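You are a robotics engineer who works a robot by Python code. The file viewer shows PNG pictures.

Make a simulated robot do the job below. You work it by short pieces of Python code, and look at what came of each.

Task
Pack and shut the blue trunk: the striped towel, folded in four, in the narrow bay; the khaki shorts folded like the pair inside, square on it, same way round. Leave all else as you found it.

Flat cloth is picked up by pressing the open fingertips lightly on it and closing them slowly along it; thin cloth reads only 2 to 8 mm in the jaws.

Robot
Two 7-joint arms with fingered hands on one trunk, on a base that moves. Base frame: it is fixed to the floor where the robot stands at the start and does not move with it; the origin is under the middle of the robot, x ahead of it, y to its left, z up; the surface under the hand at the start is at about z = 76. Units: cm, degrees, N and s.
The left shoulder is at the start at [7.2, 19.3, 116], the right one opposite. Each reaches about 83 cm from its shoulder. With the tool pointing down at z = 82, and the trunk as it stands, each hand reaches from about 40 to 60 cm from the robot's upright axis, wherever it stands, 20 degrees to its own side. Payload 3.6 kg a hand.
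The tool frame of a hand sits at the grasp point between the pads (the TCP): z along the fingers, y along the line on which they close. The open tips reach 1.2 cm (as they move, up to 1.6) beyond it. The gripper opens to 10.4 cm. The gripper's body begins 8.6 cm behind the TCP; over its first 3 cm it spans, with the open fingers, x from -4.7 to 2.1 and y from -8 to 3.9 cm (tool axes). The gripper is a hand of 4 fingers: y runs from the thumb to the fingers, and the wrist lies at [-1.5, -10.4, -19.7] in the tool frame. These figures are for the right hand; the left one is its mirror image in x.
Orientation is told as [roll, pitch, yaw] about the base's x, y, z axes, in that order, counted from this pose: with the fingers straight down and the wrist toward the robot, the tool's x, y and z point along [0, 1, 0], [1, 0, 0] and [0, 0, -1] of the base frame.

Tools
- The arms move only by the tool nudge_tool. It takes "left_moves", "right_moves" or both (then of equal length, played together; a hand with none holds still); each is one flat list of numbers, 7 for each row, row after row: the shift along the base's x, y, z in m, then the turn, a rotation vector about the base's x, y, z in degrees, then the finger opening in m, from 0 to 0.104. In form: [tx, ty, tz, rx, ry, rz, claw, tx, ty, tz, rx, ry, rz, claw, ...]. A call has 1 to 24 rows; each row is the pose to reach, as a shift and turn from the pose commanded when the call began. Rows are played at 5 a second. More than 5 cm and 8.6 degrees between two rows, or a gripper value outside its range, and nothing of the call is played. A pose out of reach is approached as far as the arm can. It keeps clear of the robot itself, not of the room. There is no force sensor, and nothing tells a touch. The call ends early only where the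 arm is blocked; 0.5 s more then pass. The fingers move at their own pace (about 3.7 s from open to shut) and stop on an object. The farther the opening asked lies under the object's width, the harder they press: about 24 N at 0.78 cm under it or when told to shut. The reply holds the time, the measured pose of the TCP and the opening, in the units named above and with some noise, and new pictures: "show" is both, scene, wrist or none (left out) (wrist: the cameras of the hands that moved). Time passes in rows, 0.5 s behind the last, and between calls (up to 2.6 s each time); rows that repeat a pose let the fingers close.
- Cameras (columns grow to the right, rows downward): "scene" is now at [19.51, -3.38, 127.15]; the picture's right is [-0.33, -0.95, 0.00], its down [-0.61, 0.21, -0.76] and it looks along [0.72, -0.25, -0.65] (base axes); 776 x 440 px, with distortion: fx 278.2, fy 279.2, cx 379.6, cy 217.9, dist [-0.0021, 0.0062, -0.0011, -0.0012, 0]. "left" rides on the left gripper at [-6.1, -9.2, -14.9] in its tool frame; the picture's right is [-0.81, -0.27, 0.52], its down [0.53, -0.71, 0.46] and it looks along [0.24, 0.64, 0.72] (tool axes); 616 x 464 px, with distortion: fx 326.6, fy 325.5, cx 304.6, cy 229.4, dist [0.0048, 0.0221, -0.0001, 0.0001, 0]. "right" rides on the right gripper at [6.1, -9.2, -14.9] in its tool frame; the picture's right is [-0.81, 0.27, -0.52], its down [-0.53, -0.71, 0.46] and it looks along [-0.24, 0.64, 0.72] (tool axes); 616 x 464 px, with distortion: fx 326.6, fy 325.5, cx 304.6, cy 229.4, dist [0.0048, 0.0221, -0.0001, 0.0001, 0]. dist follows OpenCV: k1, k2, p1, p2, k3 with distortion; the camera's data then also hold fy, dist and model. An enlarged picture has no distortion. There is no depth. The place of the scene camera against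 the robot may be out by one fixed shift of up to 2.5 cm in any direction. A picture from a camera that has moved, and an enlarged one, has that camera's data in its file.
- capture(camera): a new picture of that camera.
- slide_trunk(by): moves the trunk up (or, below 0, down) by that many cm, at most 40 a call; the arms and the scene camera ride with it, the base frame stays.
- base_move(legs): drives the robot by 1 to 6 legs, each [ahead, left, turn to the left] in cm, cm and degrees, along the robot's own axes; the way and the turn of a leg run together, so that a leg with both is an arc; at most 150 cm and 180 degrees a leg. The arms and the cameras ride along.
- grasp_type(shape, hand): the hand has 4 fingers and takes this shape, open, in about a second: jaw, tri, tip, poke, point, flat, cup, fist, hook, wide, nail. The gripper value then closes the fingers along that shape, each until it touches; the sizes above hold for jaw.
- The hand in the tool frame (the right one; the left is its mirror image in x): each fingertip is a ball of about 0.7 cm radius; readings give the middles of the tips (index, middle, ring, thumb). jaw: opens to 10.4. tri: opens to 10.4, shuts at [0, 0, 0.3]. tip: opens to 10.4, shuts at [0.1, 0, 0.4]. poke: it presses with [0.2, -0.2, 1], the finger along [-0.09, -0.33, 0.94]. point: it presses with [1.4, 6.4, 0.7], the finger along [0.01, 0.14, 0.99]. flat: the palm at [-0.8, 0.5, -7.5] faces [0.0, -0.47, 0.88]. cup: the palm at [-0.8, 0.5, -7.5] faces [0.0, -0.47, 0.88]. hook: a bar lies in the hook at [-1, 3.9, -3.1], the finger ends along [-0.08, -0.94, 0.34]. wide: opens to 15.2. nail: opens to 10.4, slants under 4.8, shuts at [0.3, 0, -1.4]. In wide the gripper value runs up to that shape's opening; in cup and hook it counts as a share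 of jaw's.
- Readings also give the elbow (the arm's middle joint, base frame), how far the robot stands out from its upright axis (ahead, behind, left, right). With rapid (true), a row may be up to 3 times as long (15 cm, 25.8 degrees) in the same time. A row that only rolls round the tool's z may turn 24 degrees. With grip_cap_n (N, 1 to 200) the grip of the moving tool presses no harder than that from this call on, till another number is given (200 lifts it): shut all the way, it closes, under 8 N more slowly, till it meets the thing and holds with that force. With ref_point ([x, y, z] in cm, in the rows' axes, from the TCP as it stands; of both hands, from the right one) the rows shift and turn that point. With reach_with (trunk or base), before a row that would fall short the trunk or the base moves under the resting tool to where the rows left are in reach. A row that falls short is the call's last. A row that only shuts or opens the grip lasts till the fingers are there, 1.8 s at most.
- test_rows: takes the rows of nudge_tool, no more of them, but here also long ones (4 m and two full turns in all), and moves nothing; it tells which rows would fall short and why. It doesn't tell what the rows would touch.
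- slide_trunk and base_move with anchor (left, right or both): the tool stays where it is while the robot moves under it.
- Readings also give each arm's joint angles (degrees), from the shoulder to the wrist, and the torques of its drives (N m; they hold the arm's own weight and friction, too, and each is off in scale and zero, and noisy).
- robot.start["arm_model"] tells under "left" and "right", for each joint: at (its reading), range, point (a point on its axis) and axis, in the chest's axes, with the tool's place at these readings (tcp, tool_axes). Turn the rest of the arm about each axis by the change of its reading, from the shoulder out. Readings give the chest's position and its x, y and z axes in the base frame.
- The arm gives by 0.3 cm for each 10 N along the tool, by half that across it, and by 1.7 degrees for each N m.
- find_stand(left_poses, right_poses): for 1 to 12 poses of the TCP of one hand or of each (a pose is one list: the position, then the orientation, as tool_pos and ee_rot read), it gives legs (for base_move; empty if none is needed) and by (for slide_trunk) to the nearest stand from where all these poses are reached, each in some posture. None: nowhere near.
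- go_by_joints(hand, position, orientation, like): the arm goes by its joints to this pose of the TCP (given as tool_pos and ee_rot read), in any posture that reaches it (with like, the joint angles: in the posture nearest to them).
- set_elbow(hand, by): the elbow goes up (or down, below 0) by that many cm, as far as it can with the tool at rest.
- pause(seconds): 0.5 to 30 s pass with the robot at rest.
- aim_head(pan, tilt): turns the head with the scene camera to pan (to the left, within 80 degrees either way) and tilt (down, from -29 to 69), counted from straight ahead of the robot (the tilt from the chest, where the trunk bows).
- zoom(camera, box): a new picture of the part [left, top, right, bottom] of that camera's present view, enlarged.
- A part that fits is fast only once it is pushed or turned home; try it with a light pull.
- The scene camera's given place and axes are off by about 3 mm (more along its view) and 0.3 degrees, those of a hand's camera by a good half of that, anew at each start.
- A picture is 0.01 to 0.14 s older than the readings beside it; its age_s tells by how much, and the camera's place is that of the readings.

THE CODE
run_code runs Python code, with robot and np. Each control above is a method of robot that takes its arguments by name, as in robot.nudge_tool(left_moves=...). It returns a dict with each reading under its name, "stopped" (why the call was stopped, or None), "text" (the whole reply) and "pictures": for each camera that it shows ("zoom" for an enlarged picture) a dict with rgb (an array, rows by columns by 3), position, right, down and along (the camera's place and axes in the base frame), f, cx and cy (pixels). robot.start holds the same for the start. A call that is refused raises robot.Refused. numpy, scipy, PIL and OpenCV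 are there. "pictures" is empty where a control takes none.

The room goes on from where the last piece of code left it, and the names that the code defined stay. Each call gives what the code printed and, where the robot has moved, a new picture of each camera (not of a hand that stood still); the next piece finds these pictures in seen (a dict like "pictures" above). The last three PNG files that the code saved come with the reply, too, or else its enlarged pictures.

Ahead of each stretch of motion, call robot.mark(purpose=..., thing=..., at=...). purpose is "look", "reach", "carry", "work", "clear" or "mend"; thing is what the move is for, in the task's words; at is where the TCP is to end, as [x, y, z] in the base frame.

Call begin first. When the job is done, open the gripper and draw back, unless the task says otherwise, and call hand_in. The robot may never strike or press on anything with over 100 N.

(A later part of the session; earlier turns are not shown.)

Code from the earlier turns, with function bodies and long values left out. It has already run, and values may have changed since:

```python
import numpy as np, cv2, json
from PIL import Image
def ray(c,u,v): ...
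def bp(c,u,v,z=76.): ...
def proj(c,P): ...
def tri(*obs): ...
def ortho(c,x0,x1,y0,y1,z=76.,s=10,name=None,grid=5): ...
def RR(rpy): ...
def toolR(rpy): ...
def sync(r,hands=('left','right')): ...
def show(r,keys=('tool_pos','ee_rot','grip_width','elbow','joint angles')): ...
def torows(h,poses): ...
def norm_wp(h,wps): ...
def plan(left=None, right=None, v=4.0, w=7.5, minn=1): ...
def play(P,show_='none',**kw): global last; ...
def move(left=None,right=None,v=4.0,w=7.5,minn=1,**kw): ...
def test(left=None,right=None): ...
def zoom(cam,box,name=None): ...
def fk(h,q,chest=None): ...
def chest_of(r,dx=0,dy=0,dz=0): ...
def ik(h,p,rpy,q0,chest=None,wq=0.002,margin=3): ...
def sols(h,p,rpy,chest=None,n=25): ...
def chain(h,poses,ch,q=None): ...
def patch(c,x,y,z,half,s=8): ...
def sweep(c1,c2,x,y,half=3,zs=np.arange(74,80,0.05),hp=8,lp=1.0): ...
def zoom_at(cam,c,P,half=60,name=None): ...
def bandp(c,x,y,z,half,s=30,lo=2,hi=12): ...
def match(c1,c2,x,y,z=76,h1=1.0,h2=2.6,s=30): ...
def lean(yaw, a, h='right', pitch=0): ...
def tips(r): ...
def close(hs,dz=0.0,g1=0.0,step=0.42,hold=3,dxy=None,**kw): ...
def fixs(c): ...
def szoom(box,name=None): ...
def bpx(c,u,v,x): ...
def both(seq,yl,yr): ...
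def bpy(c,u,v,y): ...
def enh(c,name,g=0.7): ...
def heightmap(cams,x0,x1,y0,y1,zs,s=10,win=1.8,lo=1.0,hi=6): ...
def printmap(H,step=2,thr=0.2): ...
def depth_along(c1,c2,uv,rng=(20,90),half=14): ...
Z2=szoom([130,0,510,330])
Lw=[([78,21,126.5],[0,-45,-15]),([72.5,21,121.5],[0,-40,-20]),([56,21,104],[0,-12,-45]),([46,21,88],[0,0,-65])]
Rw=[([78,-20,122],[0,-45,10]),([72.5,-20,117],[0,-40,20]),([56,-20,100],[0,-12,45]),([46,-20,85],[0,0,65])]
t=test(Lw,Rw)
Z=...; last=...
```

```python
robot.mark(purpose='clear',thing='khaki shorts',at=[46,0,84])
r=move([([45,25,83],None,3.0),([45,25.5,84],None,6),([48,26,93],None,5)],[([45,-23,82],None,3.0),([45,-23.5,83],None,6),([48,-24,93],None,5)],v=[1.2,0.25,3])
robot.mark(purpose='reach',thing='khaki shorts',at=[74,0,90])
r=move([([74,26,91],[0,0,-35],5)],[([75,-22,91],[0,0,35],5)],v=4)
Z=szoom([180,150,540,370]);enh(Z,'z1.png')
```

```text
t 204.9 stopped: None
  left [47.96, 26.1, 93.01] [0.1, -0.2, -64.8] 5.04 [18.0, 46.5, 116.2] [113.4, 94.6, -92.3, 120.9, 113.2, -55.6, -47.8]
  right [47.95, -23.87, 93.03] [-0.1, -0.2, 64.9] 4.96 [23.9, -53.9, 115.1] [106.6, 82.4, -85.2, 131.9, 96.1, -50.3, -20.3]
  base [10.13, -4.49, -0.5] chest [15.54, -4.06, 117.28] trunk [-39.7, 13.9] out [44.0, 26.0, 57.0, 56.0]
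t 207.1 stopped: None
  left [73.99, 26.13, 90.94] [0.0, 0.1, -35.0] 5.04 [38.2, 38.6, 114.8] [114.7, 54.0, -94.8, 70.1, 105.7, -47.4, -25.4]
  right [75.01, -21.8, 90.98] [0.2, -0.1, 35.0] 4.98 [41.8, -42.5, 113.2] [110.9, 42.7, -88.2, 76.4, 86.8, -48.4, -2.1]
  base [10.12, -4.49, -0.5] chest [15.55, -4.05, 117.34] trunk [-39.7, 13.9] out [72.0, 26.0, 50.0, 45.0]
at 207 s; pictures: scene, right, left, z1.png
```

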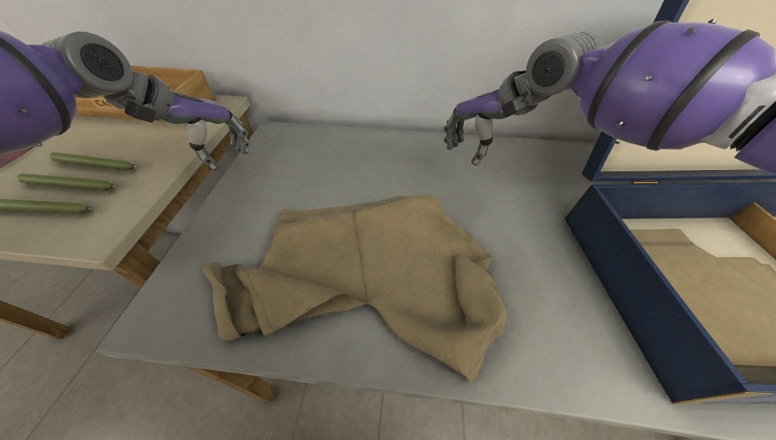

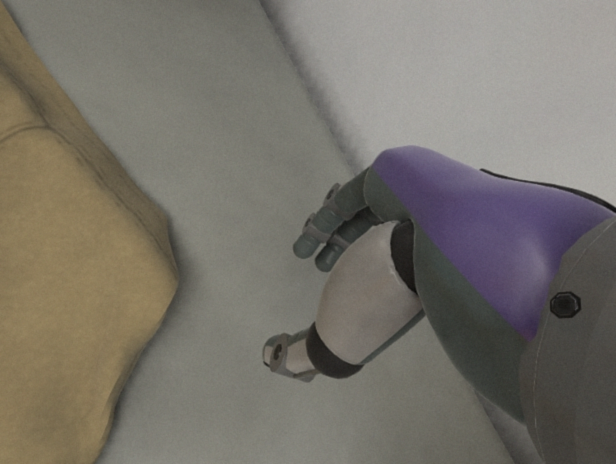

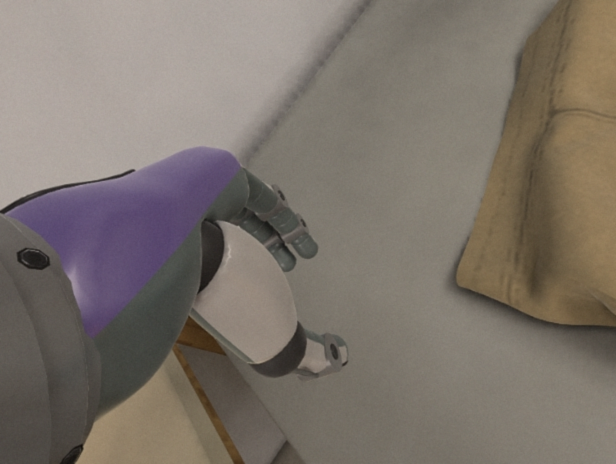

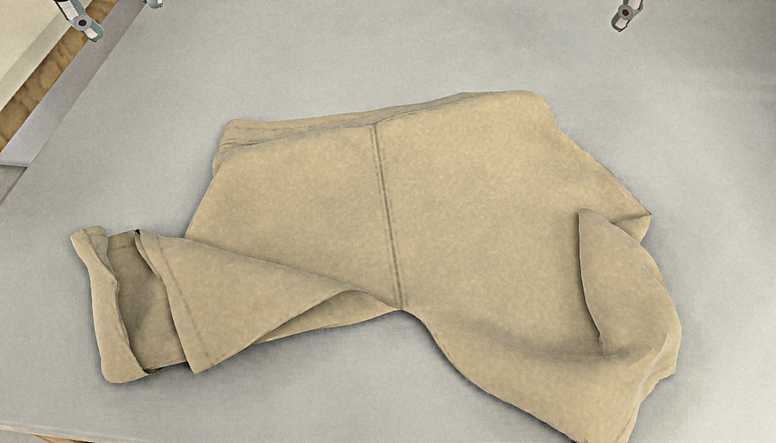

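```python
L17=seen['left'];R17=seen['right'];S17=fixs(seen['scene'])
A=zoom('left',[420,130,616,340]);enh(A,'z1.png')
B=zoom('right',[0,110,260,400]);enh(B,'z2.png')
SA=szoom([260,185,370,255]);SB=szoom([365,180,495,260])
a=ortho(L17,58,82,-22,22,z=76.6,s=18,grid=2);b=ortho(R17,58,82,-22,22,z=76.6,s=18,grid=2);c=ortho(Z,58,82,-22,22,z=76.6,s=18,grid=2)
Image.fromarray(np.vstack([np.maximum(a,b),c])).save('o1.png')
printmap(heightmap([A,SA],62,78,0,20,np.arange(75.5,84,0.2)),step=1,thr=0.3)
printmap(heightmap([B,SB],62,80,-22,-2,np.arange(75.5,84,0.2)),step=1,thr=0.3)
```

```text
20   19   18   17   16   15   14   13   12   11   10    9    8    7    6    5    4    3    2    1
  78    .    .    .  1.8 -0.2    .    .    .    .    .    .  0.4    .    .    .    .    .    .    .    .
  77    .    .    .  1.8    .    .    .    .    .    .    .    .    .    .  3.6    .    .    .    .    .
  76    .    .    .    .    .    .    .    .    .    .    .    .    .    .    . -0.4 -0.4 -0.4 -0.4    .
  75 -0.4 -0.4 -0.4 -0.4    .    .    .    .    . -0.4 -0.4 -0.4 -0.4 -0.4 -0.2  0.0  0.0 -0.2 -0.2    .
  74  0.0  0.0  0.0  0.0  0.0  0.0 -0.2 -0.4 -0.2 -0.2 -0.2 -0.2 -0.2 -0.2 -0.2  0.0  0.0  0.0 -0.2    .
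  73  0.0  0.2  0.4  0.4  0.2  0.2 -0.2 -0.2 -0.2 -0.2 -0.2 -0.2 -0.2  0.0  0.0    .    .    .    .    .
  72  0.2  0.2  0.6  6.0    .  0.0  0.0  0.0  0.0  0.0  0.0  0.2  0.2  5.2  3.0  3.0    .    .    .    .
  71  0.2  0.2    .  3.0  6.4    .  0.4  0.2  3.0    .  3.6  3.6  3.4  3.4  3.4  3.8  1.6    .    .    .
  70  0.4  0.4    .  1.4  0.8  0.8  4.6    .  0.8  3.6  3.6  3.6  3.4  3.4  3.6  3.8  1.8    .    .    .
  69  0.4  0.6    .  1.6  5.4  1.2  1.2  1.2  1.2  3.8  3.8    .  1.8  2.0  2.0  2.2  2.4    .    .    .
  68  0.4  0.6    .  5.2  5.6  5.4  5.0  4.6    .  6.8  6.4  2.2  2.2  2.2    .  2.4  2.0  1.8    .    .
  67  0.4  0.6    .    .    .    .  8.0  8.0  7.6  2.8  2.8  3.4  6.8  6.6  2.4  2.0  1.8    .    .    .
  66  0.4    .    .  2.2  2.6  6.4  3.2  3.2    .    .    .    .    .  2.2    .    .  1.6  1.2    .    .
  65  0.4    .    .    .    .  3.6  3.6    .    .    .  2.8    .  7.2    .    .    .  1.2    .    .    .
  64  0.8  0.6    .  7.8    .    .  3.6  3.6  3.2  2.8    .    .    .    .    .    .    .    .    .    .
  63    .    .    .  3.6  3.6    .  3.6    .    .    .    .    .    .    .    .    .    .    .    .    .
       -2   -3   -4   -5   -6   -7   -8   -9  -10  -11  -12  -13  -14  -15  -16  -17  -18  -19  -20  -21
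  80    .    .  0.4  0.8    .    .    . -0.4  0.0  0.0    .    .    .    . -0.4  2.4  2.4  1.8    .    .
  79    .    .    . -0.4    .    . -0.4 -0.4  0.2 -0.4 -0.2 -0.2 -0.4 -0.4 -0.4    .    .    .    .    .
  78    .    .    . -0.4 -0.2  0.0  0.2  0.2  0.4  0.4  0.4  0.4  0.6  0.6  0.6  0.6  0.6    .    .    .
  77 -0.4  0.0 -0.4  0.0  0.0  0.0  0.2  0.6  0.8  1.4  1.4  1.8  1.8  1.6  1.6    .    .    .    .    .
  76  0.0  0.0  0.0  0.0  0.0  0.2 -0.4  0.8  1.0  1.4  1.6  1.8  1.8  1.8    .    .    .  5.4    .    .
  75  0.0  0.0  0.0 -0.4 -0.4    .    .  5.6  0.8  1.0  1.8  2.2  2.6  2.6    .    .    .  6.6  6.6    .
  74    .    .    .    .  7.8    .    .    .  4.4  4.6    .    .  2.8  3.0    .  3.6  3.6  3.4    .    .
  73    .    .    .    .    .    .    .    .  4.0  4.0  3.8  3.6  3.4  3.6  3.6  3.6  3.6    . -0.4  0.0
  72  4.4  4.6  5.0  5.4  3.2  3.4  3.4  3.8  4.0  4.0  4.0  7.0  6.8  6.6  6.6  6.6    .    .    .    .
  71  6.0  2.8  2.8  3.2  3.2  3.4  3.6  3.8  4.0  4.0  7.6  7.6  4.4  4.6  6.6    .  2.6  2.6    . -0.4
  70  2.8  2.8  3.0  2.6  3.0  3.0  3.4  3.8  3.6  4.2  4.0  4.2    .  3.2  7.4  6.6    .    .  2.2 -0.4
  69  1.6  3.4  3.6    .  2.6  4.6  5.2    .    .  3.2  2.6  2.4    .    .  3.8  3.6  6.4 -0.4  2.4  2.2
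  68  1.6  4.6  4.8    .    .  1.8    .    .    .  2.2  2.4  1.8    .    .    .    .  3.4 -0.4  2.6  2.4
  67  1.2  1.2  1.4    .    .    .  1.0  1.0  1.0  1.6  1.4    .  1.8  1.6  1.6  2.0    .  3.0  2.6 -0.2
  66  1.0  1.0  1.0  1.0  1.0  0.8  0.8  0.8  0.8  0.8  1.0  1.2  1.4  1.4  1.4  1.2  2.8  3.0    .    .
  65    .    .  0.8  0.6  0.6  0.6  0.6  0.6  0.6  0.6  0.6  0.8  1.0  1.0  1.0  1.2  1.2  1.2  1.2    .
  64    .    .    .    .    .  0.4  0.4  0.4  0.4  0.4  0.6  0.6  0.8  1.0  1.0  1.0  1.2  1.2    .    .
  63    .    .    .    .    .    .    .    .    .  0.4  0.4  0.4  0.6  0.8  0.8  1.0  1.0    .    .    .
at 207 s; pictures: z1.png, z2.png, o1.png
```

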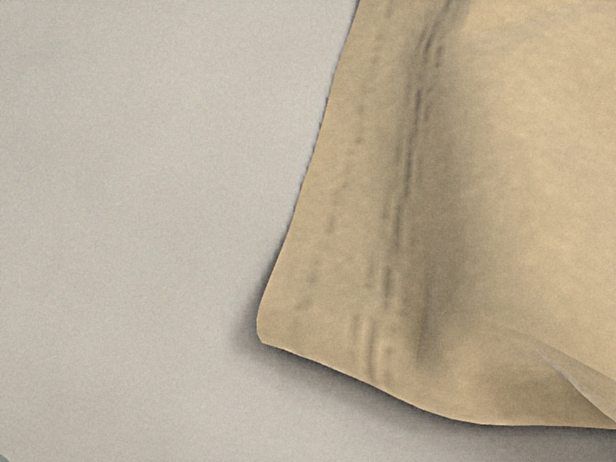

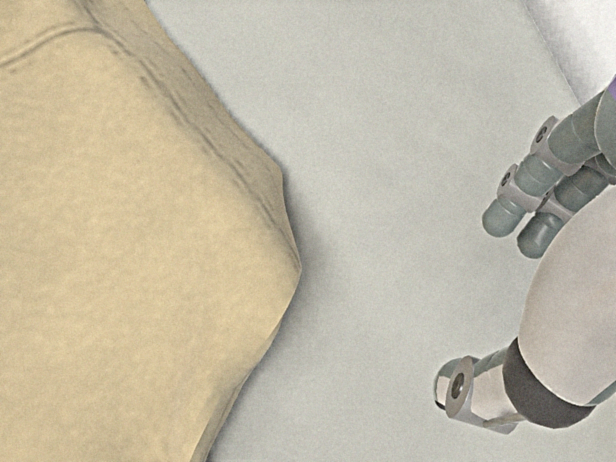

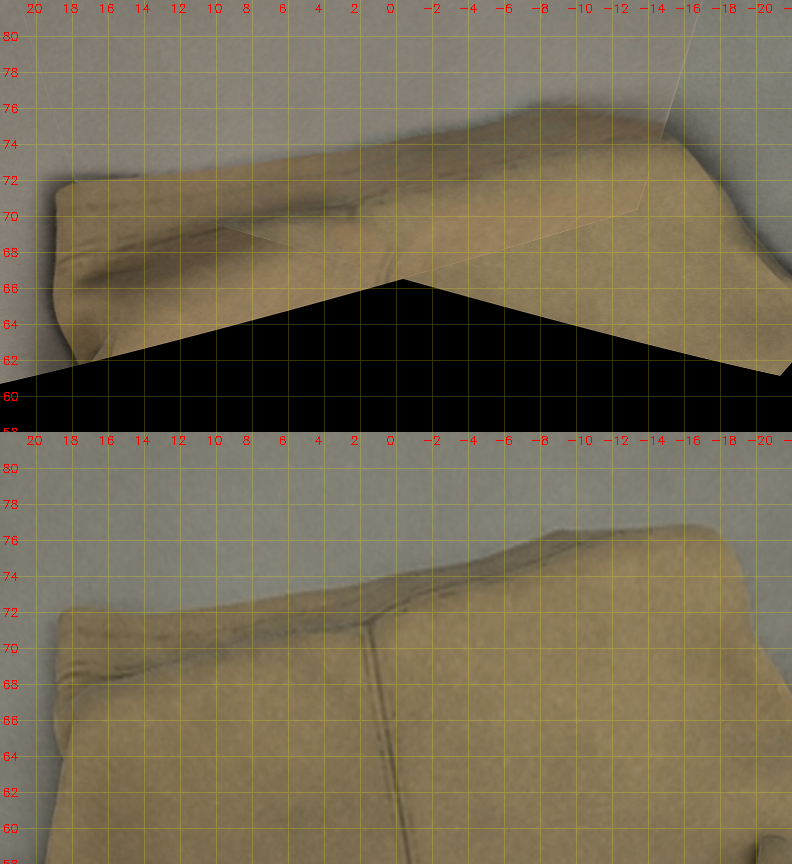

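```python
for uv in [(400,309),(390,240),(380,160),(375,125)]: print(uv,[bp(Z,*uv,z).round(1) for z in (76.6,78)])
print('seam top',tri((Z,375,125),(L17,552,113),(R17,45,127)))
Lw=[([70.2,1.3,84],[0,0,-83],6),([70.2,1.3,77.3],None),([67,-6,106],None),([66,21,79],None)]
Rw=[([53,-1,84],[0,0,97],6),([53,-1,77.3],None),([49.7,-8.2,106],None),([48.7,18.8,79],None)]
t=test(Lw,Rw)
```

```text
(400, 309) [array([48.9, -2.1, 76.6]), array([48.3, -2.2, 78. ])]
(390, 240) [array([56. , -0.9, 76.6]), array([55.2, -1. , 78. ])]
(380, 160) [array([66. ,  0.6, 76.6]), array([65. ,  0.4, 78. ])]
(375, 125) [array([71.2,  1.4, 76.6]), array([70. ,  1.2, 78. ])]
seam top (array([70.13,  1.33, 77.89]), [0.11, 0.15, 0.13])
every row is in reach
left fingertips at the last pose, as now bent (base frame): [[65.8, 17.8, 78.6], [67.5, 18.1, 78.6], [69.2, 18.2, 78.9], [65.6, 24.4, 78.7]]
right fingertips at the last pose, as now bent (base frame): [[47.7, 22.0, 78.6], [49.4, 22.2, 78.6], [51.0, 22.5, 79.0], [49.1, 15.6, 78.7]]
at 207 s; pictures: scene
```

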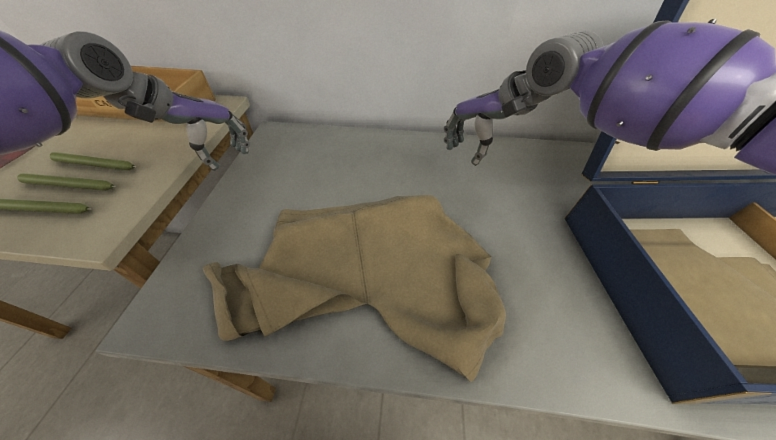

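```python
robot.mark(purpose='reach',thing='khaki shorts',at=[70.3,1.3,77.3])
r=move([([70.3,1.3,84],[0,0,-82],6),([70.3,1.3,77.35],None)],[([54.5,-1.2,84],[0,0,98],6),([54.5,-1.2,77.35],None)],v=[3.5,1.1]);tips(r)
```

```text
t 210.7 stopped: None
  left [70.31, 1.41, 77.55] [0.0, -0.2, -81.8] 5.91 [45.7, 24.2, 106.2] [98.7, 22.3, -90.1, 52.6, 115.2, -52.6, -66.5]
  right [54.46, -1.06, 77.4] [-0.1, 0.0, 98.1] 5.94 [43.5, -35.5, 104.5] [94.7, 27.8, -92.5, 91.1, 93.9, -47.7, -44.7]
  base [10.13, -4.49, -0.5] chest [15.5, -4.06, 117.3] trunk [-39.7, 13.9] out [65.0, 26.0, 35.0, 38.0]
left [[-0.61, 3.57, 0.35], [1.1, 3.67, 0.4], [2.81, 3.73, -0.04], [0.02, -3.76, 0.21]] [14.75, -0.32, 4.59, 0.17, 0.07, 0.26, -0.15]
right [[0.61, 3.68, 0.42], [-1.11, 3.71, 0.38], [-2.69, 3.64, -0.09], [0.0, -3.82, 0.23]] [13.88, 0.64, 6.36, 1.6, 0.41, 0.45, 0.24]
at 211 s; pictures: scene, right, left
```

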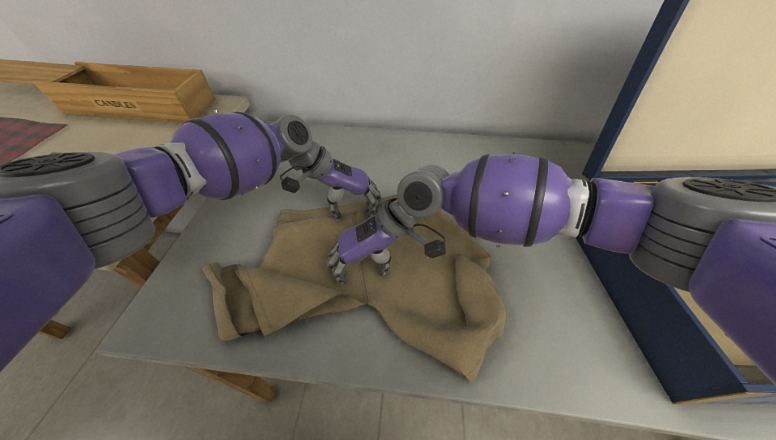

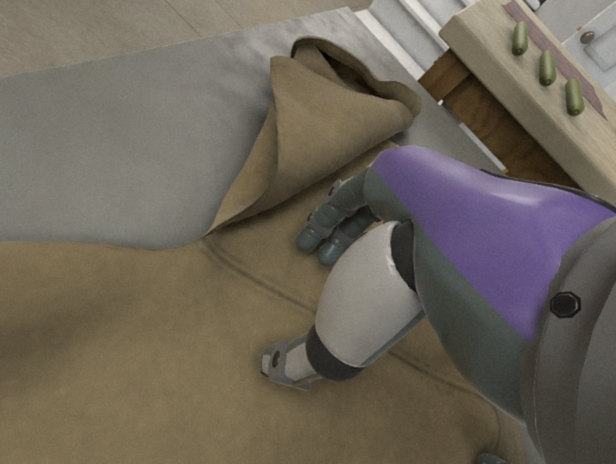

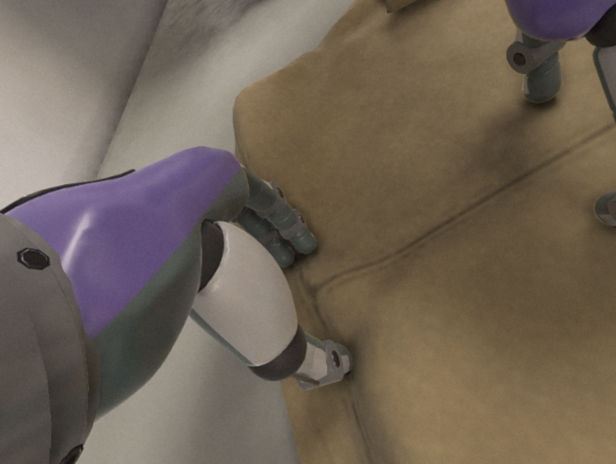

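```python
robot.mark(purpose='work',thing='khaki shorts',at=[68,-3,90])
r=close(['left','right'],dz={'left':-0.05,'right':-0.22},hold=4,grip_cap_n=10)
r=move([([69.5,0.5,86],None)],[([53.7,-2.0,86],None)],v=1.4);tips(r)
```

```text
t 215.9 stopped: None
  left [70.27, 1.4, 77.47] [-0.1, 0.0, -81.8] 0.98 [45.7, 24.1, 106.1] [98.6, 22.2, -90.1, 52.5, 115.1, -52.6, -66.5]
  right [54.43, -1.02, 77.34] [-0.2, 0.0, 98.1] 0.9 [43.5, -35.5, 104.5] [94.6, 27.8, -92.5, 91.1, 93.8, -47.6, -44.7]
  base [10.13, -4.49, -0.5] chest [15.48, -4.06, 117.3] trunk [-39.7, 13.9] out [65.0, 26.0, 35.0, 38.0]
left [[-0.58, 1.06, 0.3], [1.13, 1.19, 0.32], [2.75, 0.8, -0.02], [-0.08, -0.56, 0.08]] [14.92, 1.01, 4.14, -0.44, -0.13, 0.41, -0.04]
right [[0.59, 0.87, 0.3], [-1.15, 1.01, 0.23], [-2.67, 0.84, 0.13], [0.1, -0.48, 0.15]] [13.02, 1.24, 5.43, 0.89, 0.24, 0.09, 0.17]
t 217.8 stopped: None
  left [69.44, 0.67, 86.06] [0.0, 0.1, -81.8] 0.7 [45.9, 27.2, 111.0] [108.3, 28.2, -92.1, 67.3, 113.6, -54.7, -53.5]
  right [53.67, -1.85, 86.05] [-0.1, 0.1, 98.0] 0.0 [44.0, -37.8, 108.9] [103.1, 32.6, -89.3, 102.1, 96.4, -53.6, -36.1]
  base [10.13, -4.49, -0.5] chest [15.56, -4.05, 117.21] trunk [-39.7, 13.9] out [65.0, 26.0, 38.0, 40.0]
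left [[-0.66, 0.89, 0.43], [1.08, 0.98, 0.29], [2.78, 0.65, -0.01], [-0.08, -0.56, 0.08]] [17.07, 0.06, 6.62, -0.36, 0.55, 0.45, -0.03]
right [[0.63, 0.47, 0.43], [-1.08, 0.32, 0.25], [-2.62, 0.27, 0.02], [-0.03, -0.32, 0.24]] [14.38, 0.01, 7.09, 0.61, 0.56, 0.42, 0.15]
at 218 s; pictures: scene, right, left
```

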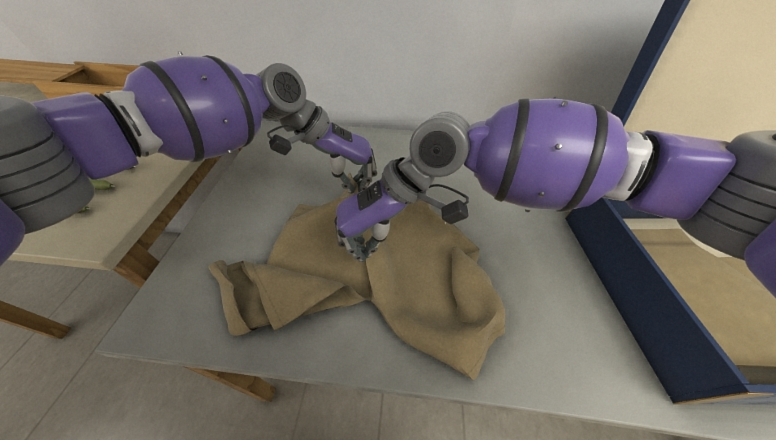

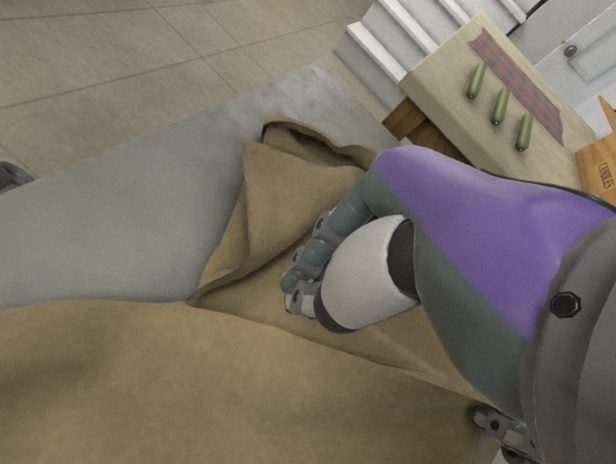

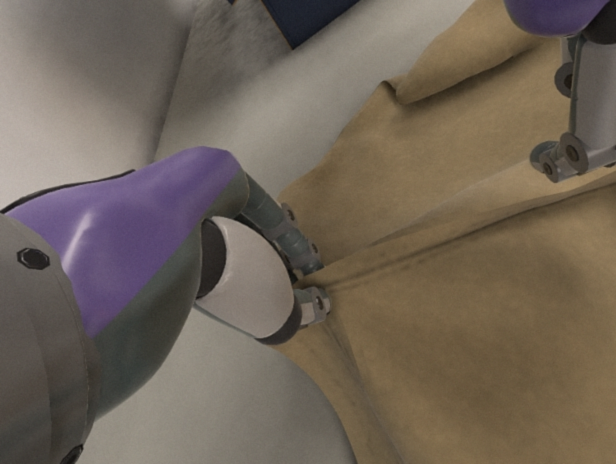

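```python
L18=seen['left'];R18=seen['right']
A=zoom('left',[240,240,440,464]);enh(A,'z1.png')
B=zoom('right',[170,270,560,464]);enh(B,'z2.png')
C=szoom([270,165,490,320]);enh(C,'z3.png')
```

```text
at 218 s; pictures: z1.png, z2.png, z3.png
```

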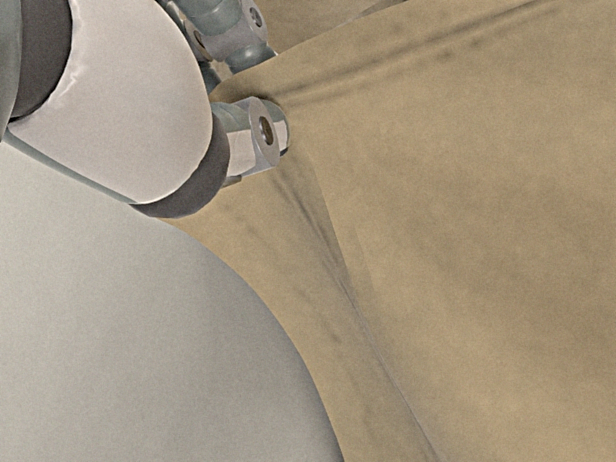

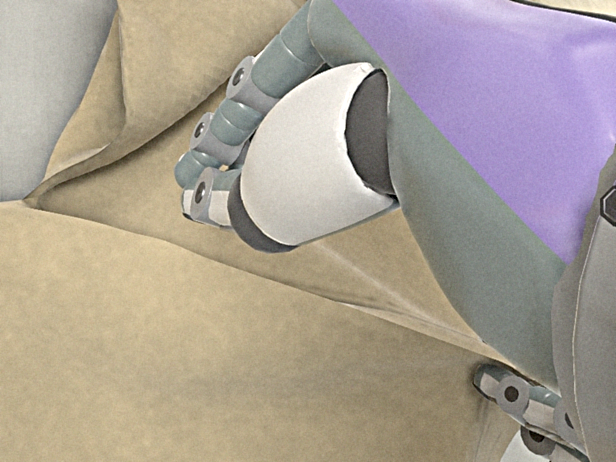

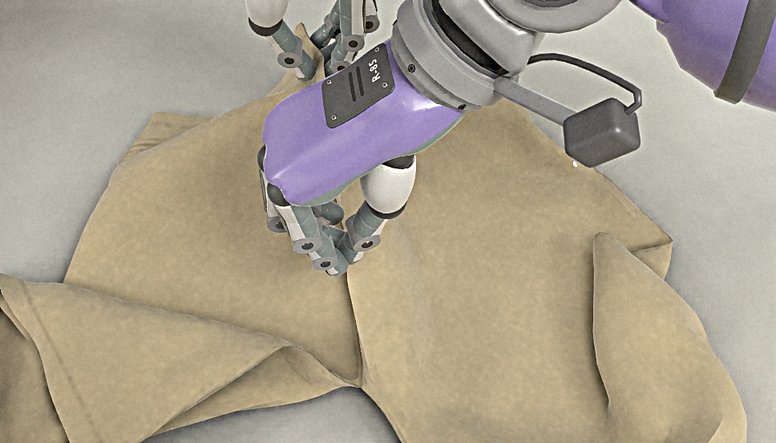

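```python
robot.mark(purpose='mend',thing='khaki shorts',at=[63,0,89])
P=plan([([62.5,0,89],None)],[([48,-4,88],None,5)],v=1.3)
for p in P['right']: p[2]=5
r=play(P);show(r);tips(r)
A=zoom('left',[140,200,460,464]);enh(A,'z1.png')
```

```text
t 219.7 stopped: None
  left [62.49, 0.22, 88.96] [0.1, 0.1, -81.8] 0.39 [43.6, 32.2, 113.7] [113.7, 38.4, -96.6, 92.1, 107.1, -48.8, -36.8]
  right [48.0, -3.87, 87.98] [-0.2, 0.1, 98.1] 4.87 [42.0, -41.4, 110.1] [104.8, 40.3, -90.5, 118.0, 91.4, -52.4, -25.9]
  base [10.13, -4.49, -0.5] chest [15.57, -4.05, 117.19] trunk [-39.7, 13.9] out [58.0, 26.0, 43.0, 43.0]
left [[-0.66, 0.89, 0.43], [1.11, 0.89, 0.33], [2.83, 0.52, 0.02], [-0.06, -0.53, 0.14]] [14.81, -0.81, 7.46, 0.02, 0.45, 0.43, -0.04]
right [[0.6, 3.19, 0.39], [-1.07, 3.23, 0.41], [-2.77, 3.32, 0.01], [0.03, -3.28, 0.32]] [12.3, 0.4, 6.79, 0.31, 0.44, 0.47, 0.18]
at 220 s; pictures: scene, right, left, z1.png
```

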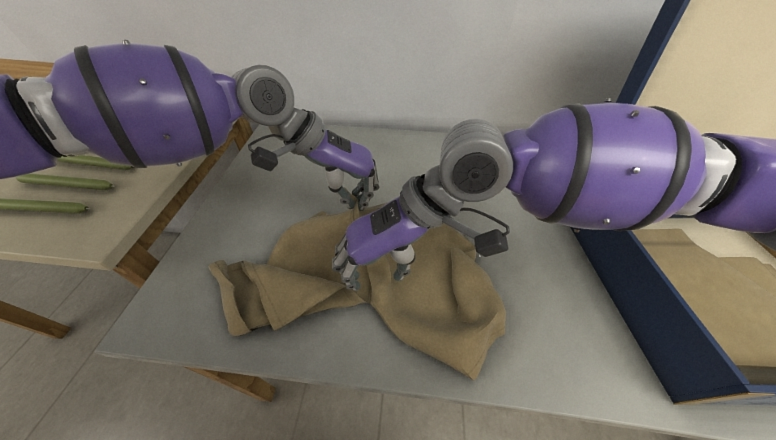

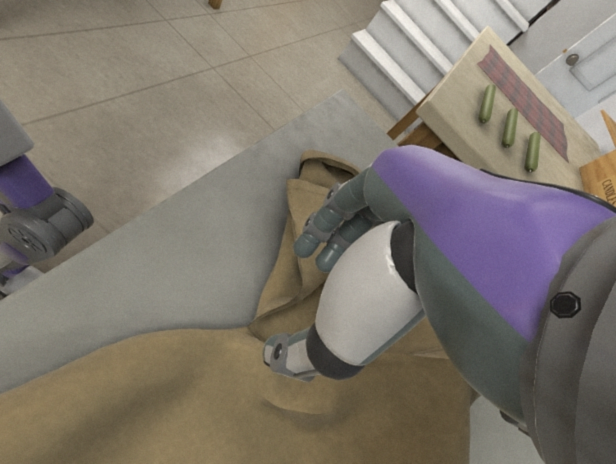

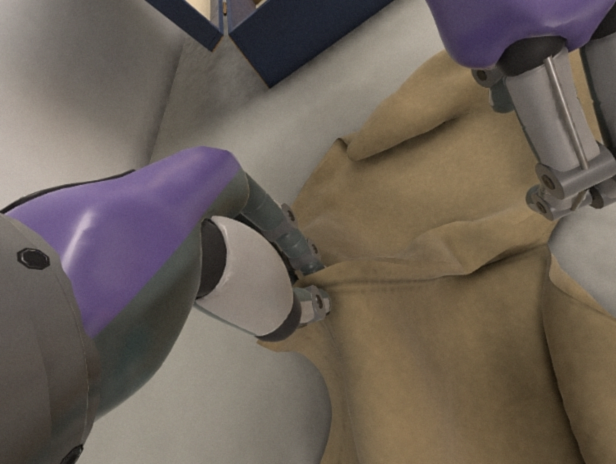

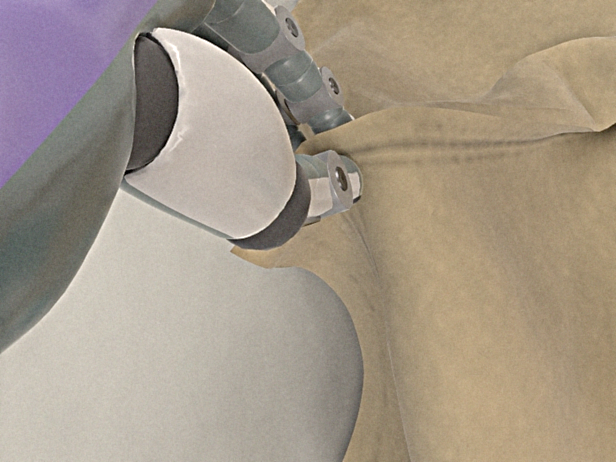

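```python
L19=seen['left'];R19=seen['right']
ortho(L19,50,85,-22,22,z=76.1,s=18,grid=2,name='o1.png')
B=zoom('left',[235,270,355,370]);enh(B,'z2.png')
C=szoom([290,175,420,250]);enh(C,'z3.png')
```

```text
at 220 s; pictures: o1.png, z2.png, z3.png
```

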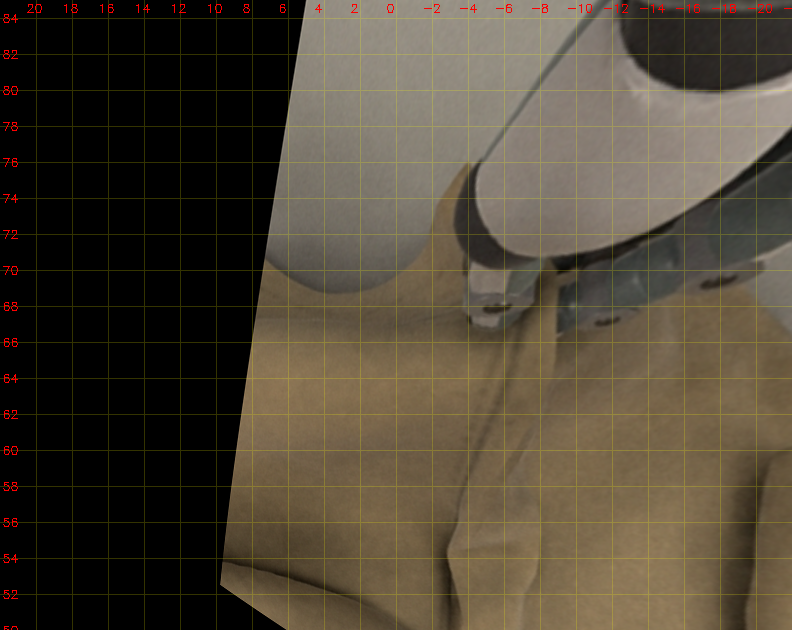

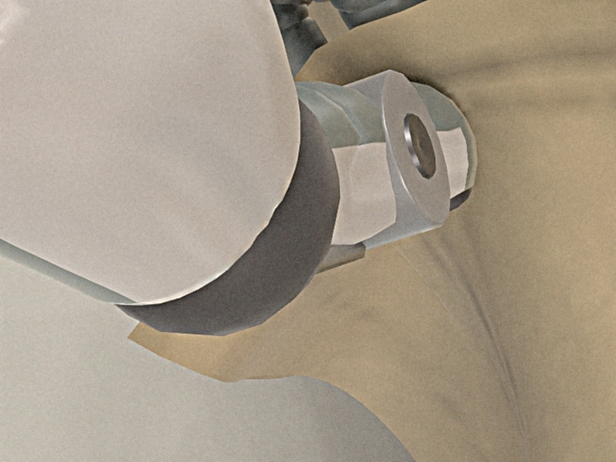

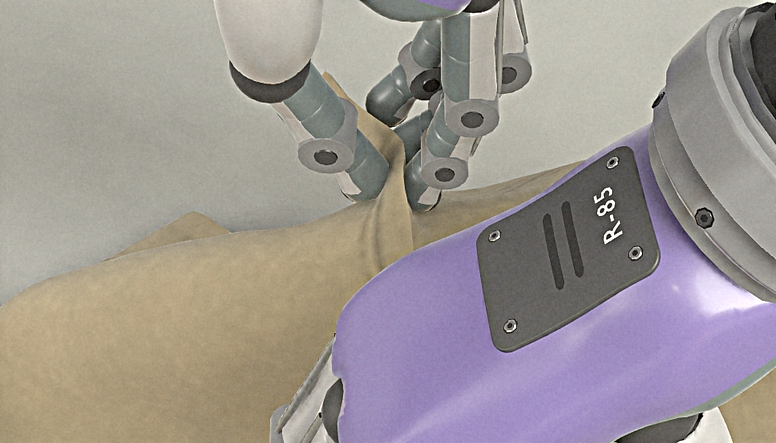

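```python
robot.mark(purpose='mend',thing='khaki shorts',at=[53.8,-1.6,77.7])
r=move([([68.5,0.6,89],None),([68.5,0.6,88],None)],[([53.6,-1.7,86],None,5.6),([53.8,-1.6,77.7],None,5.6)],v=[1.5,1.3]);tips(r)
```

```text
t 223.1 stopped: None
  left [68.44, 0.7, 87.97] [0.0, 0.1, -81.8] 0.42 [45.5, 28.3, 112.0] [109.8, 30.5, -91.7, 72.2, 112.4, -55.1, -49.9]
  right [53.78, -1.45, 77.84] [-0.1, 0.1, 98.0] 5.54 [43.4, -36.2, 105.0] [95.4, 29.2, -93.2, 93.7, 93.2, -47.2, -43.0]
  base [10.13, -4.49, -0.5] chest [15.52, -4.06, 117.32] trunk [-39.7, 13.9] out [64.0, 26.0, 39.0, 38.0]
left [[-0.73, 0.94, 0.41], [1.11, 0.89, 0.33], [2.82, 0.39, -0.07], [-0.06, -0.53, 0.14]] [17.08, 0.02, 7.23, 0.13, 0.32, 0.71, 0.0]
right [[0.59, 3.49, 0.37], [-1.12, 3.48, 0.46], [-2.8, 3.53, -0.02], [0.06, -3.52, 0.32]] [13.2, 0.46, 5.63, 1.09, 0.28, 0.38, 0.17]
at 223 s; pictures: scene, right, left
```

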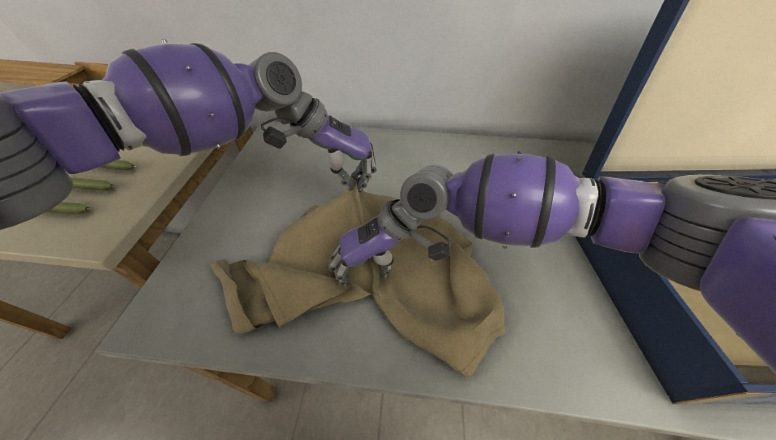

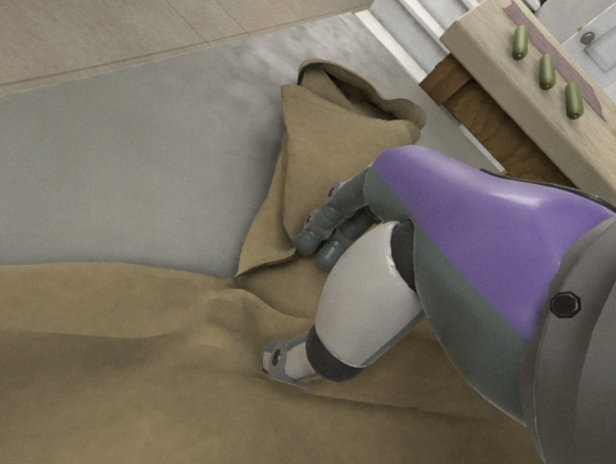

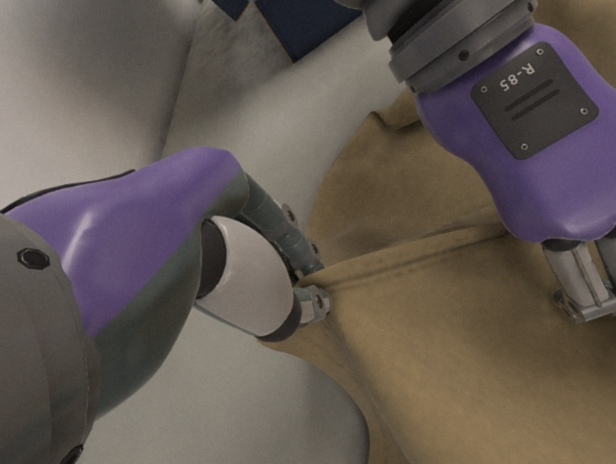

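```python
B=zoom('right',[190,200,410,400]);enh(B,'z2.png')
C=szoom([315,245,415,310]);enh(C,'z3.png')
```

```text
at 223 s; pictures: z2.png, z3.png
```

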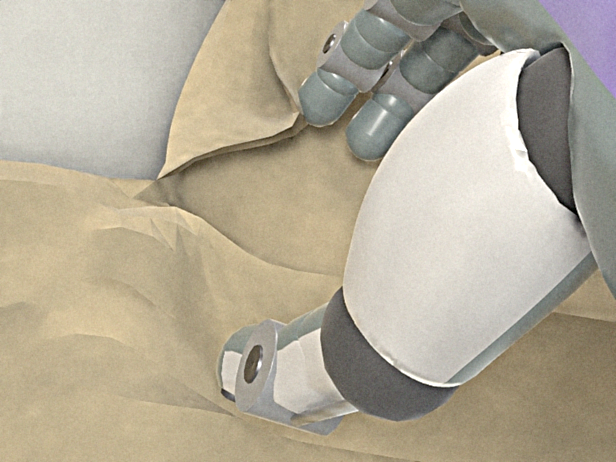

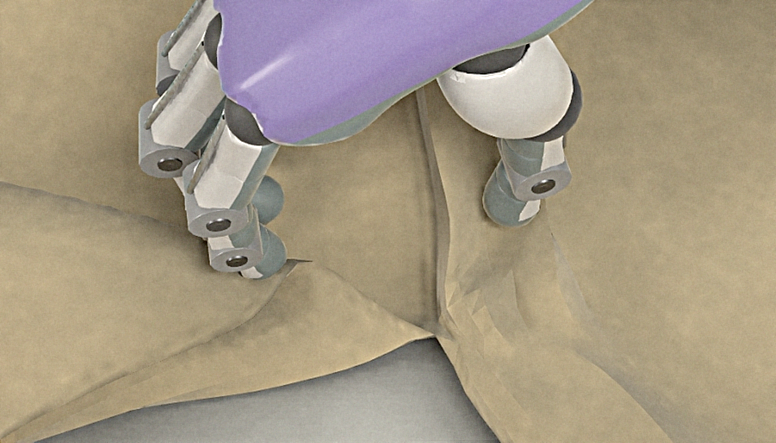

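```python
r=move(None,[([54.2,-1.9,78.8],None,5.2),([55.4,-2.3,78.6],None,4.8),([55.4,-2.3,77.4],None,4.8)],v=[1,1.3,0.7])
r=close(['right'],hold=4,grip_cap_n=10)
robot.mark(purpose='work',thing='khaki shorts',at=[67,-5,104])
r=move([([68.8,0.3,90],None)],[([54.3,-2.2,86],None)],v=1.4);tips(r)
```

```text
t 224.6 stopped: None
  left [68.43, 0.71, 87.96] [0.0, 0.1, -81.8] 0.42 [45.5, 28.3, 112.0] [109.8, 30.5, -91.7, 72.2, 112.4, -55.1, -49.9]
  right [55.37, -2.17, 77.54] [-0.1, 0.1, 98.1] 3.5 [43.4, -36.0, 104.7] [94.6, 28.8, -91.5, 89.8, 95.7, -48.8, -47.6]
  base [10.13, -4.48, -0.5] chest [15.53, -4.05, 117.31] trunk [-39.7, 13.9] out [64.0, 26.0, 39.0, 38.0]
t 229.0 stopped: None
  left [68.45, 0.71, 87.98] [0.0, 0.1, -81.8] 0.42 [45.5, 28.3, 112.0] [109.9, 30.5, -91.7, 72.2, 112.4, -55.1, -49.9]
  right [55.37, -2.18, 77.47] [-0.1, 0.1, 98.1] 1.15 [43.4, -36.0, 104.6] [94.6, 28.8, -91.6, 89.7, 95.8, -48.8, -47.7]
  base [10.13, -4.49, -0.5] chest [15.53, -4.06, 117.31] trunk [-39.7, 13.9] out [64.0, 26.0, 39.0, 38.0]
left [[-0.73, 0.94, 0.41], [1.11, 0.89, 0.33], [2.82, 0.39, -0.07], [-0.06, -0.53, 0.14]] [17.54, 0.07, 7.16, 0.26, 0.42, 0.51, 0.0]
right [[0.53, 0.97, 0.27], [-1.08, 1.19, 0.3], [-2.77, 1.03, 0.12], [0.03, -0.52, 0.0]] [13.89, 0.74, 5.98, 1.14, 0.42, 0.37, 0.14]
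t 230.9 stopped: None
  left [68.78, 0.42, 90.0] [0.0, 0.1, -81.8] 0.42 [45.8, 28.1, 113.2] [112.3, 30.1, -92.1, 72.0, 113.7, -56.4, -49.1]
  right [54.31, -2.14, 85.96] [-0.1, 0.1, 98.0] 1.06 [44.0, -37.8, 108.9] [102.8, 32.5, -89.2, 100.5, 97.2, -53.9, -37.8]
  base [10.13, -4.49, -0.5] chest [15.54, -4.06, 117.36] trunk [-39.7, 13.9] out [64.0, 26.0, 39.0, 40.0]
left [[-0.7, 0.95, 0.4], [1.11, 0.89, 0.33], [2.82, 0.39, -0.07], [-0.06, -0.53, 0.14]] [17.17, 0.43, 6.74, -0.1, 0.45, 0.41, 0.0]
right [[0.53, 0.97, 0.27], [-1.08, 1.19, 0.3], [-2.69, 0.8, 0.15], [0.03, -0.52, 0.0]] [14.03, -0.03, 7.63, 0.58, 0.62, 0.54, 0.15]
at 231 s; pictures: scene, right, left
```

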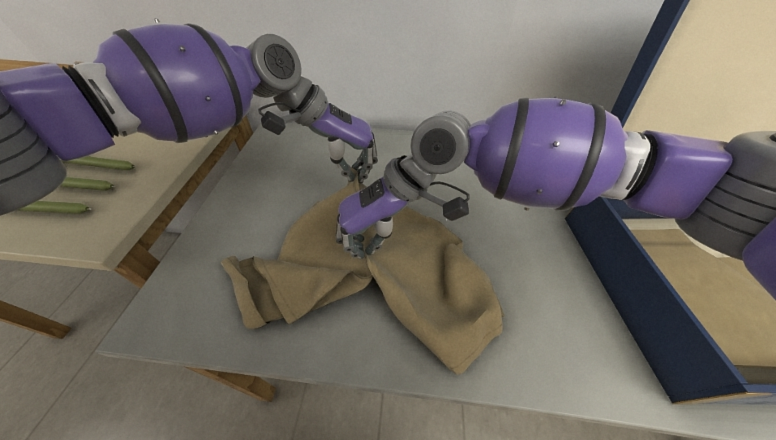

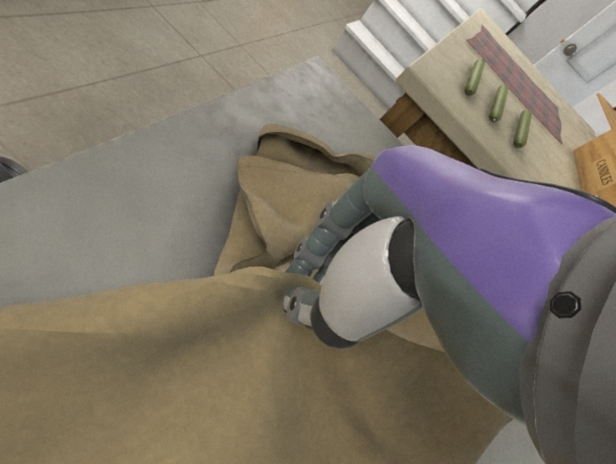

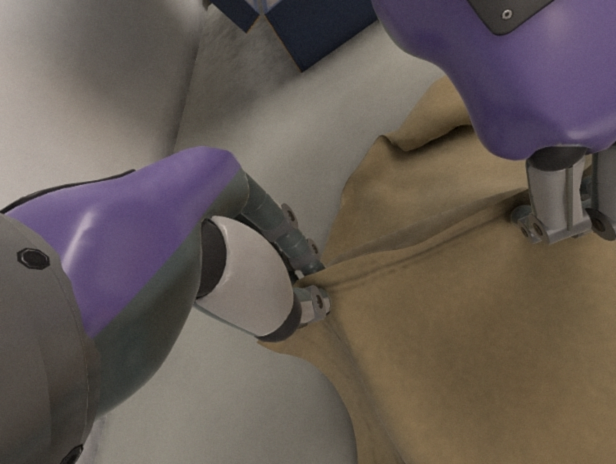

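```python
Lw=[([68,-2,100],None),([66,-5,113],None)];Rw=[([53.3,-4.3,99],None),([51.2,-7.2,113],None)]
t=test(Lw,Rw)
if 'every row' in t['text']:
    r=move(Lw,Rw,v=2.2);tips(r)
    r=robot.pause(seconds=0.5)
    C=szoom([280,80,500,340]);enh(C,'z3.png')
```

```text
every row is in reach
left fingertips at the last pose, as now bent (base frame): [[65.4, -5.9, 112.6], [67.2, -5.6, 112.7], [68.8, -4.9, 113.0], [65.8, -4.3, 112.8]]
right fingertips at the last pose, as now bent (base frame): [[50.5, -6.2, 112.7], [52.1, -6.0, 112.8], [53.7, -5.9, 112.9], [51.2, -7.6, 113.0]]
t 234.2 stopped: None
  left [65.97, -4.84, 113.04] [0.0, 0.1, -81.8] 0.42 [45.9, 25.0, 125.0] [135.1, 23.9, -86.3, 71.4, 120.9, -73.0, -32.5]
  right [51.13, -7.08, 113.0] [-0.1, 0.0, 98.0] 1.06 [42.2, -41.3, 121.9] [129.0, 39.8, -72.6, 106.0, 122.1, -77.5, -26.9]
  base [10.13, -4.49, -0.5] chest [15.53, -4.06, 117.29] trunk [-39.7, 13.9] out [61.0, 26.0, 36.0, 44.0]
left [[-0.7, 0.95, 0.4], [1.11, 0.89, 0.33], [2.82, 0.39, -0.07], [-0.06, -0.53, 0.14]] [16.1, -0.38, 6.85, -1.71, 0.39, 0.64, 0.0]
right [[0.65, 0.96, 0.37], [-1.12, 1.03, 0.18], [-2.69, 0.8, 0.15], [0.03, -0.52, 0.0]] [13.89, 0.08, 6.96, -2.42, 0.54, 0.67, 0.22]
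at 235 s; pictures: scene, right, left, z3.png
```

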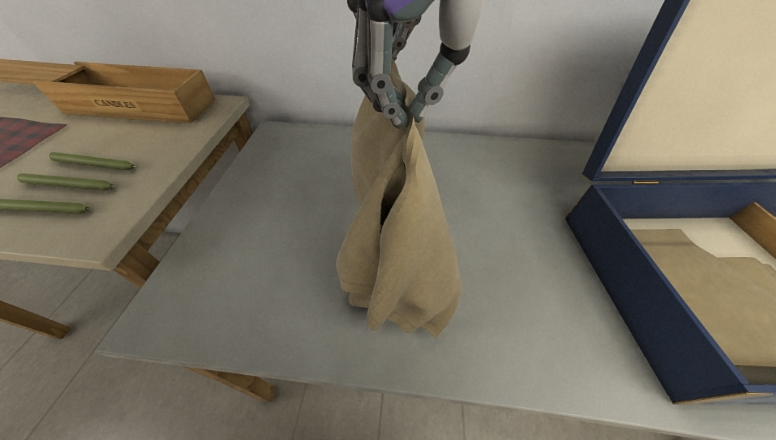

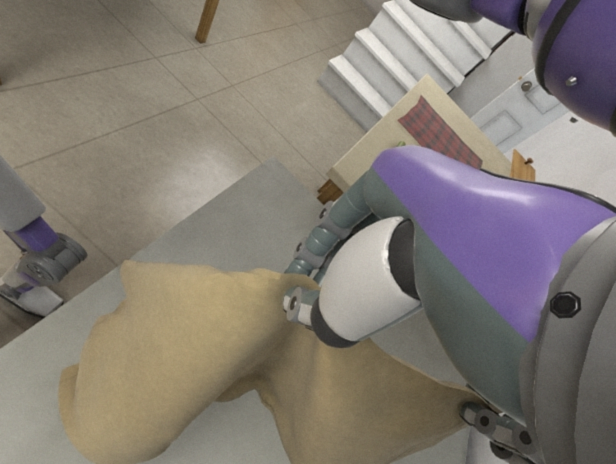

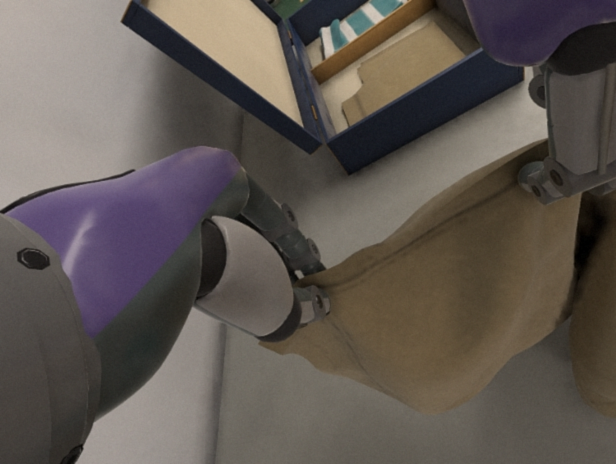

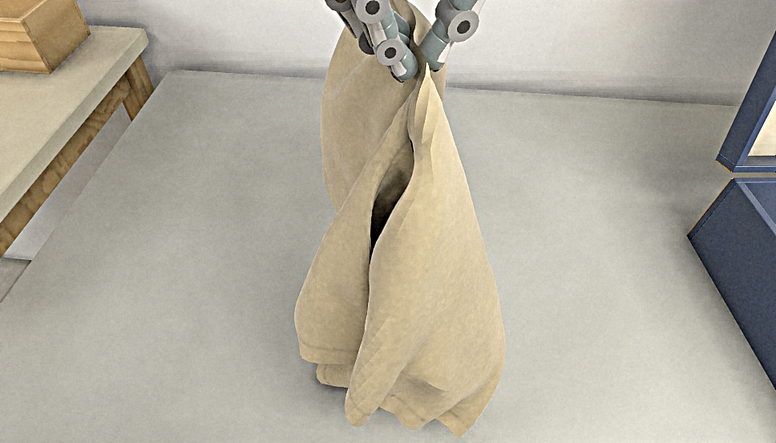

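```python
seq=[(-13,112),(-9,107),(12,85),(16.5,80)]
Lw=[([66,y,z],None) for y,z in seq];Rw=[([51.2,y-2.2,z],None) for y,z in seq]
t=test(Lw,Rw)
if 'every row' in t['text']:
    robot.mark(purpose='work',thing='khaki shorts',at=[66,16.5,80])
    r=move(Lw,Rw,v=[2,1.8,2.2,1.5]);tips(r)
    C=szoom([250,170,530,350]);enh(C,'z3.png')
```

```text
every row is in reach
left fingertips at the last pose, as now bent (base frame): [[65.4, 15.6, 79.6], [67.2, 15.9, 79.7], [68.8, 16.6, 80.0], [65.8, 17.2, 79.8]]
right fingertips at the last pose, as now bent (base frame): [[50.4, 15.3, 79.7], [52.1, 15.5, 79.8], [53.7, 15.6, 79.9], [51.2, 13.9, 80.0]]
t 244.3 stopped: None
  left [65.94, 16.65, 80.0] [-0.1, 0.1, -81.9] 0.42 [39.7, 35.7, 108.5] [98.8, 46.5, -88.8, 69.1, 119.1, -57.4, -74.1]
  right [51.15, 14.41, 80.0] [0.0, 0.1, 98.1] 1.06 [46.5, -23.0, 105.5] [98.6, 4.4, -96.0, 82.3, 86.1, -45.8, -25.0]
  base [10.13, -4.49, -0.5] chest [15.52, -4.08, 117.37] trunk [-39.7, 13.9] out [60.0, 26.0, 46.0, 26.0]
left [[-0.7, 0.95, 0.4], [1.11, 0.89, 0.33], [2.82, 0.39, -0.07], [-0.06, -0.53, 0.14]] [15.05, 2.62, 5.99, 0.03, 0.41, 0.26, 0.08]
right [[0.65, 0.96, 0.37], [-1.12, 1.03, 0.18], [-2.69, 0.8, 0.15], [0.03, -0.52, 0.0]] [14.78, -1.77, 6.67, 1.23, 0.3, 0.78, 0.2]
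at 244 s; pictures: scene, right, left, z3.png
```

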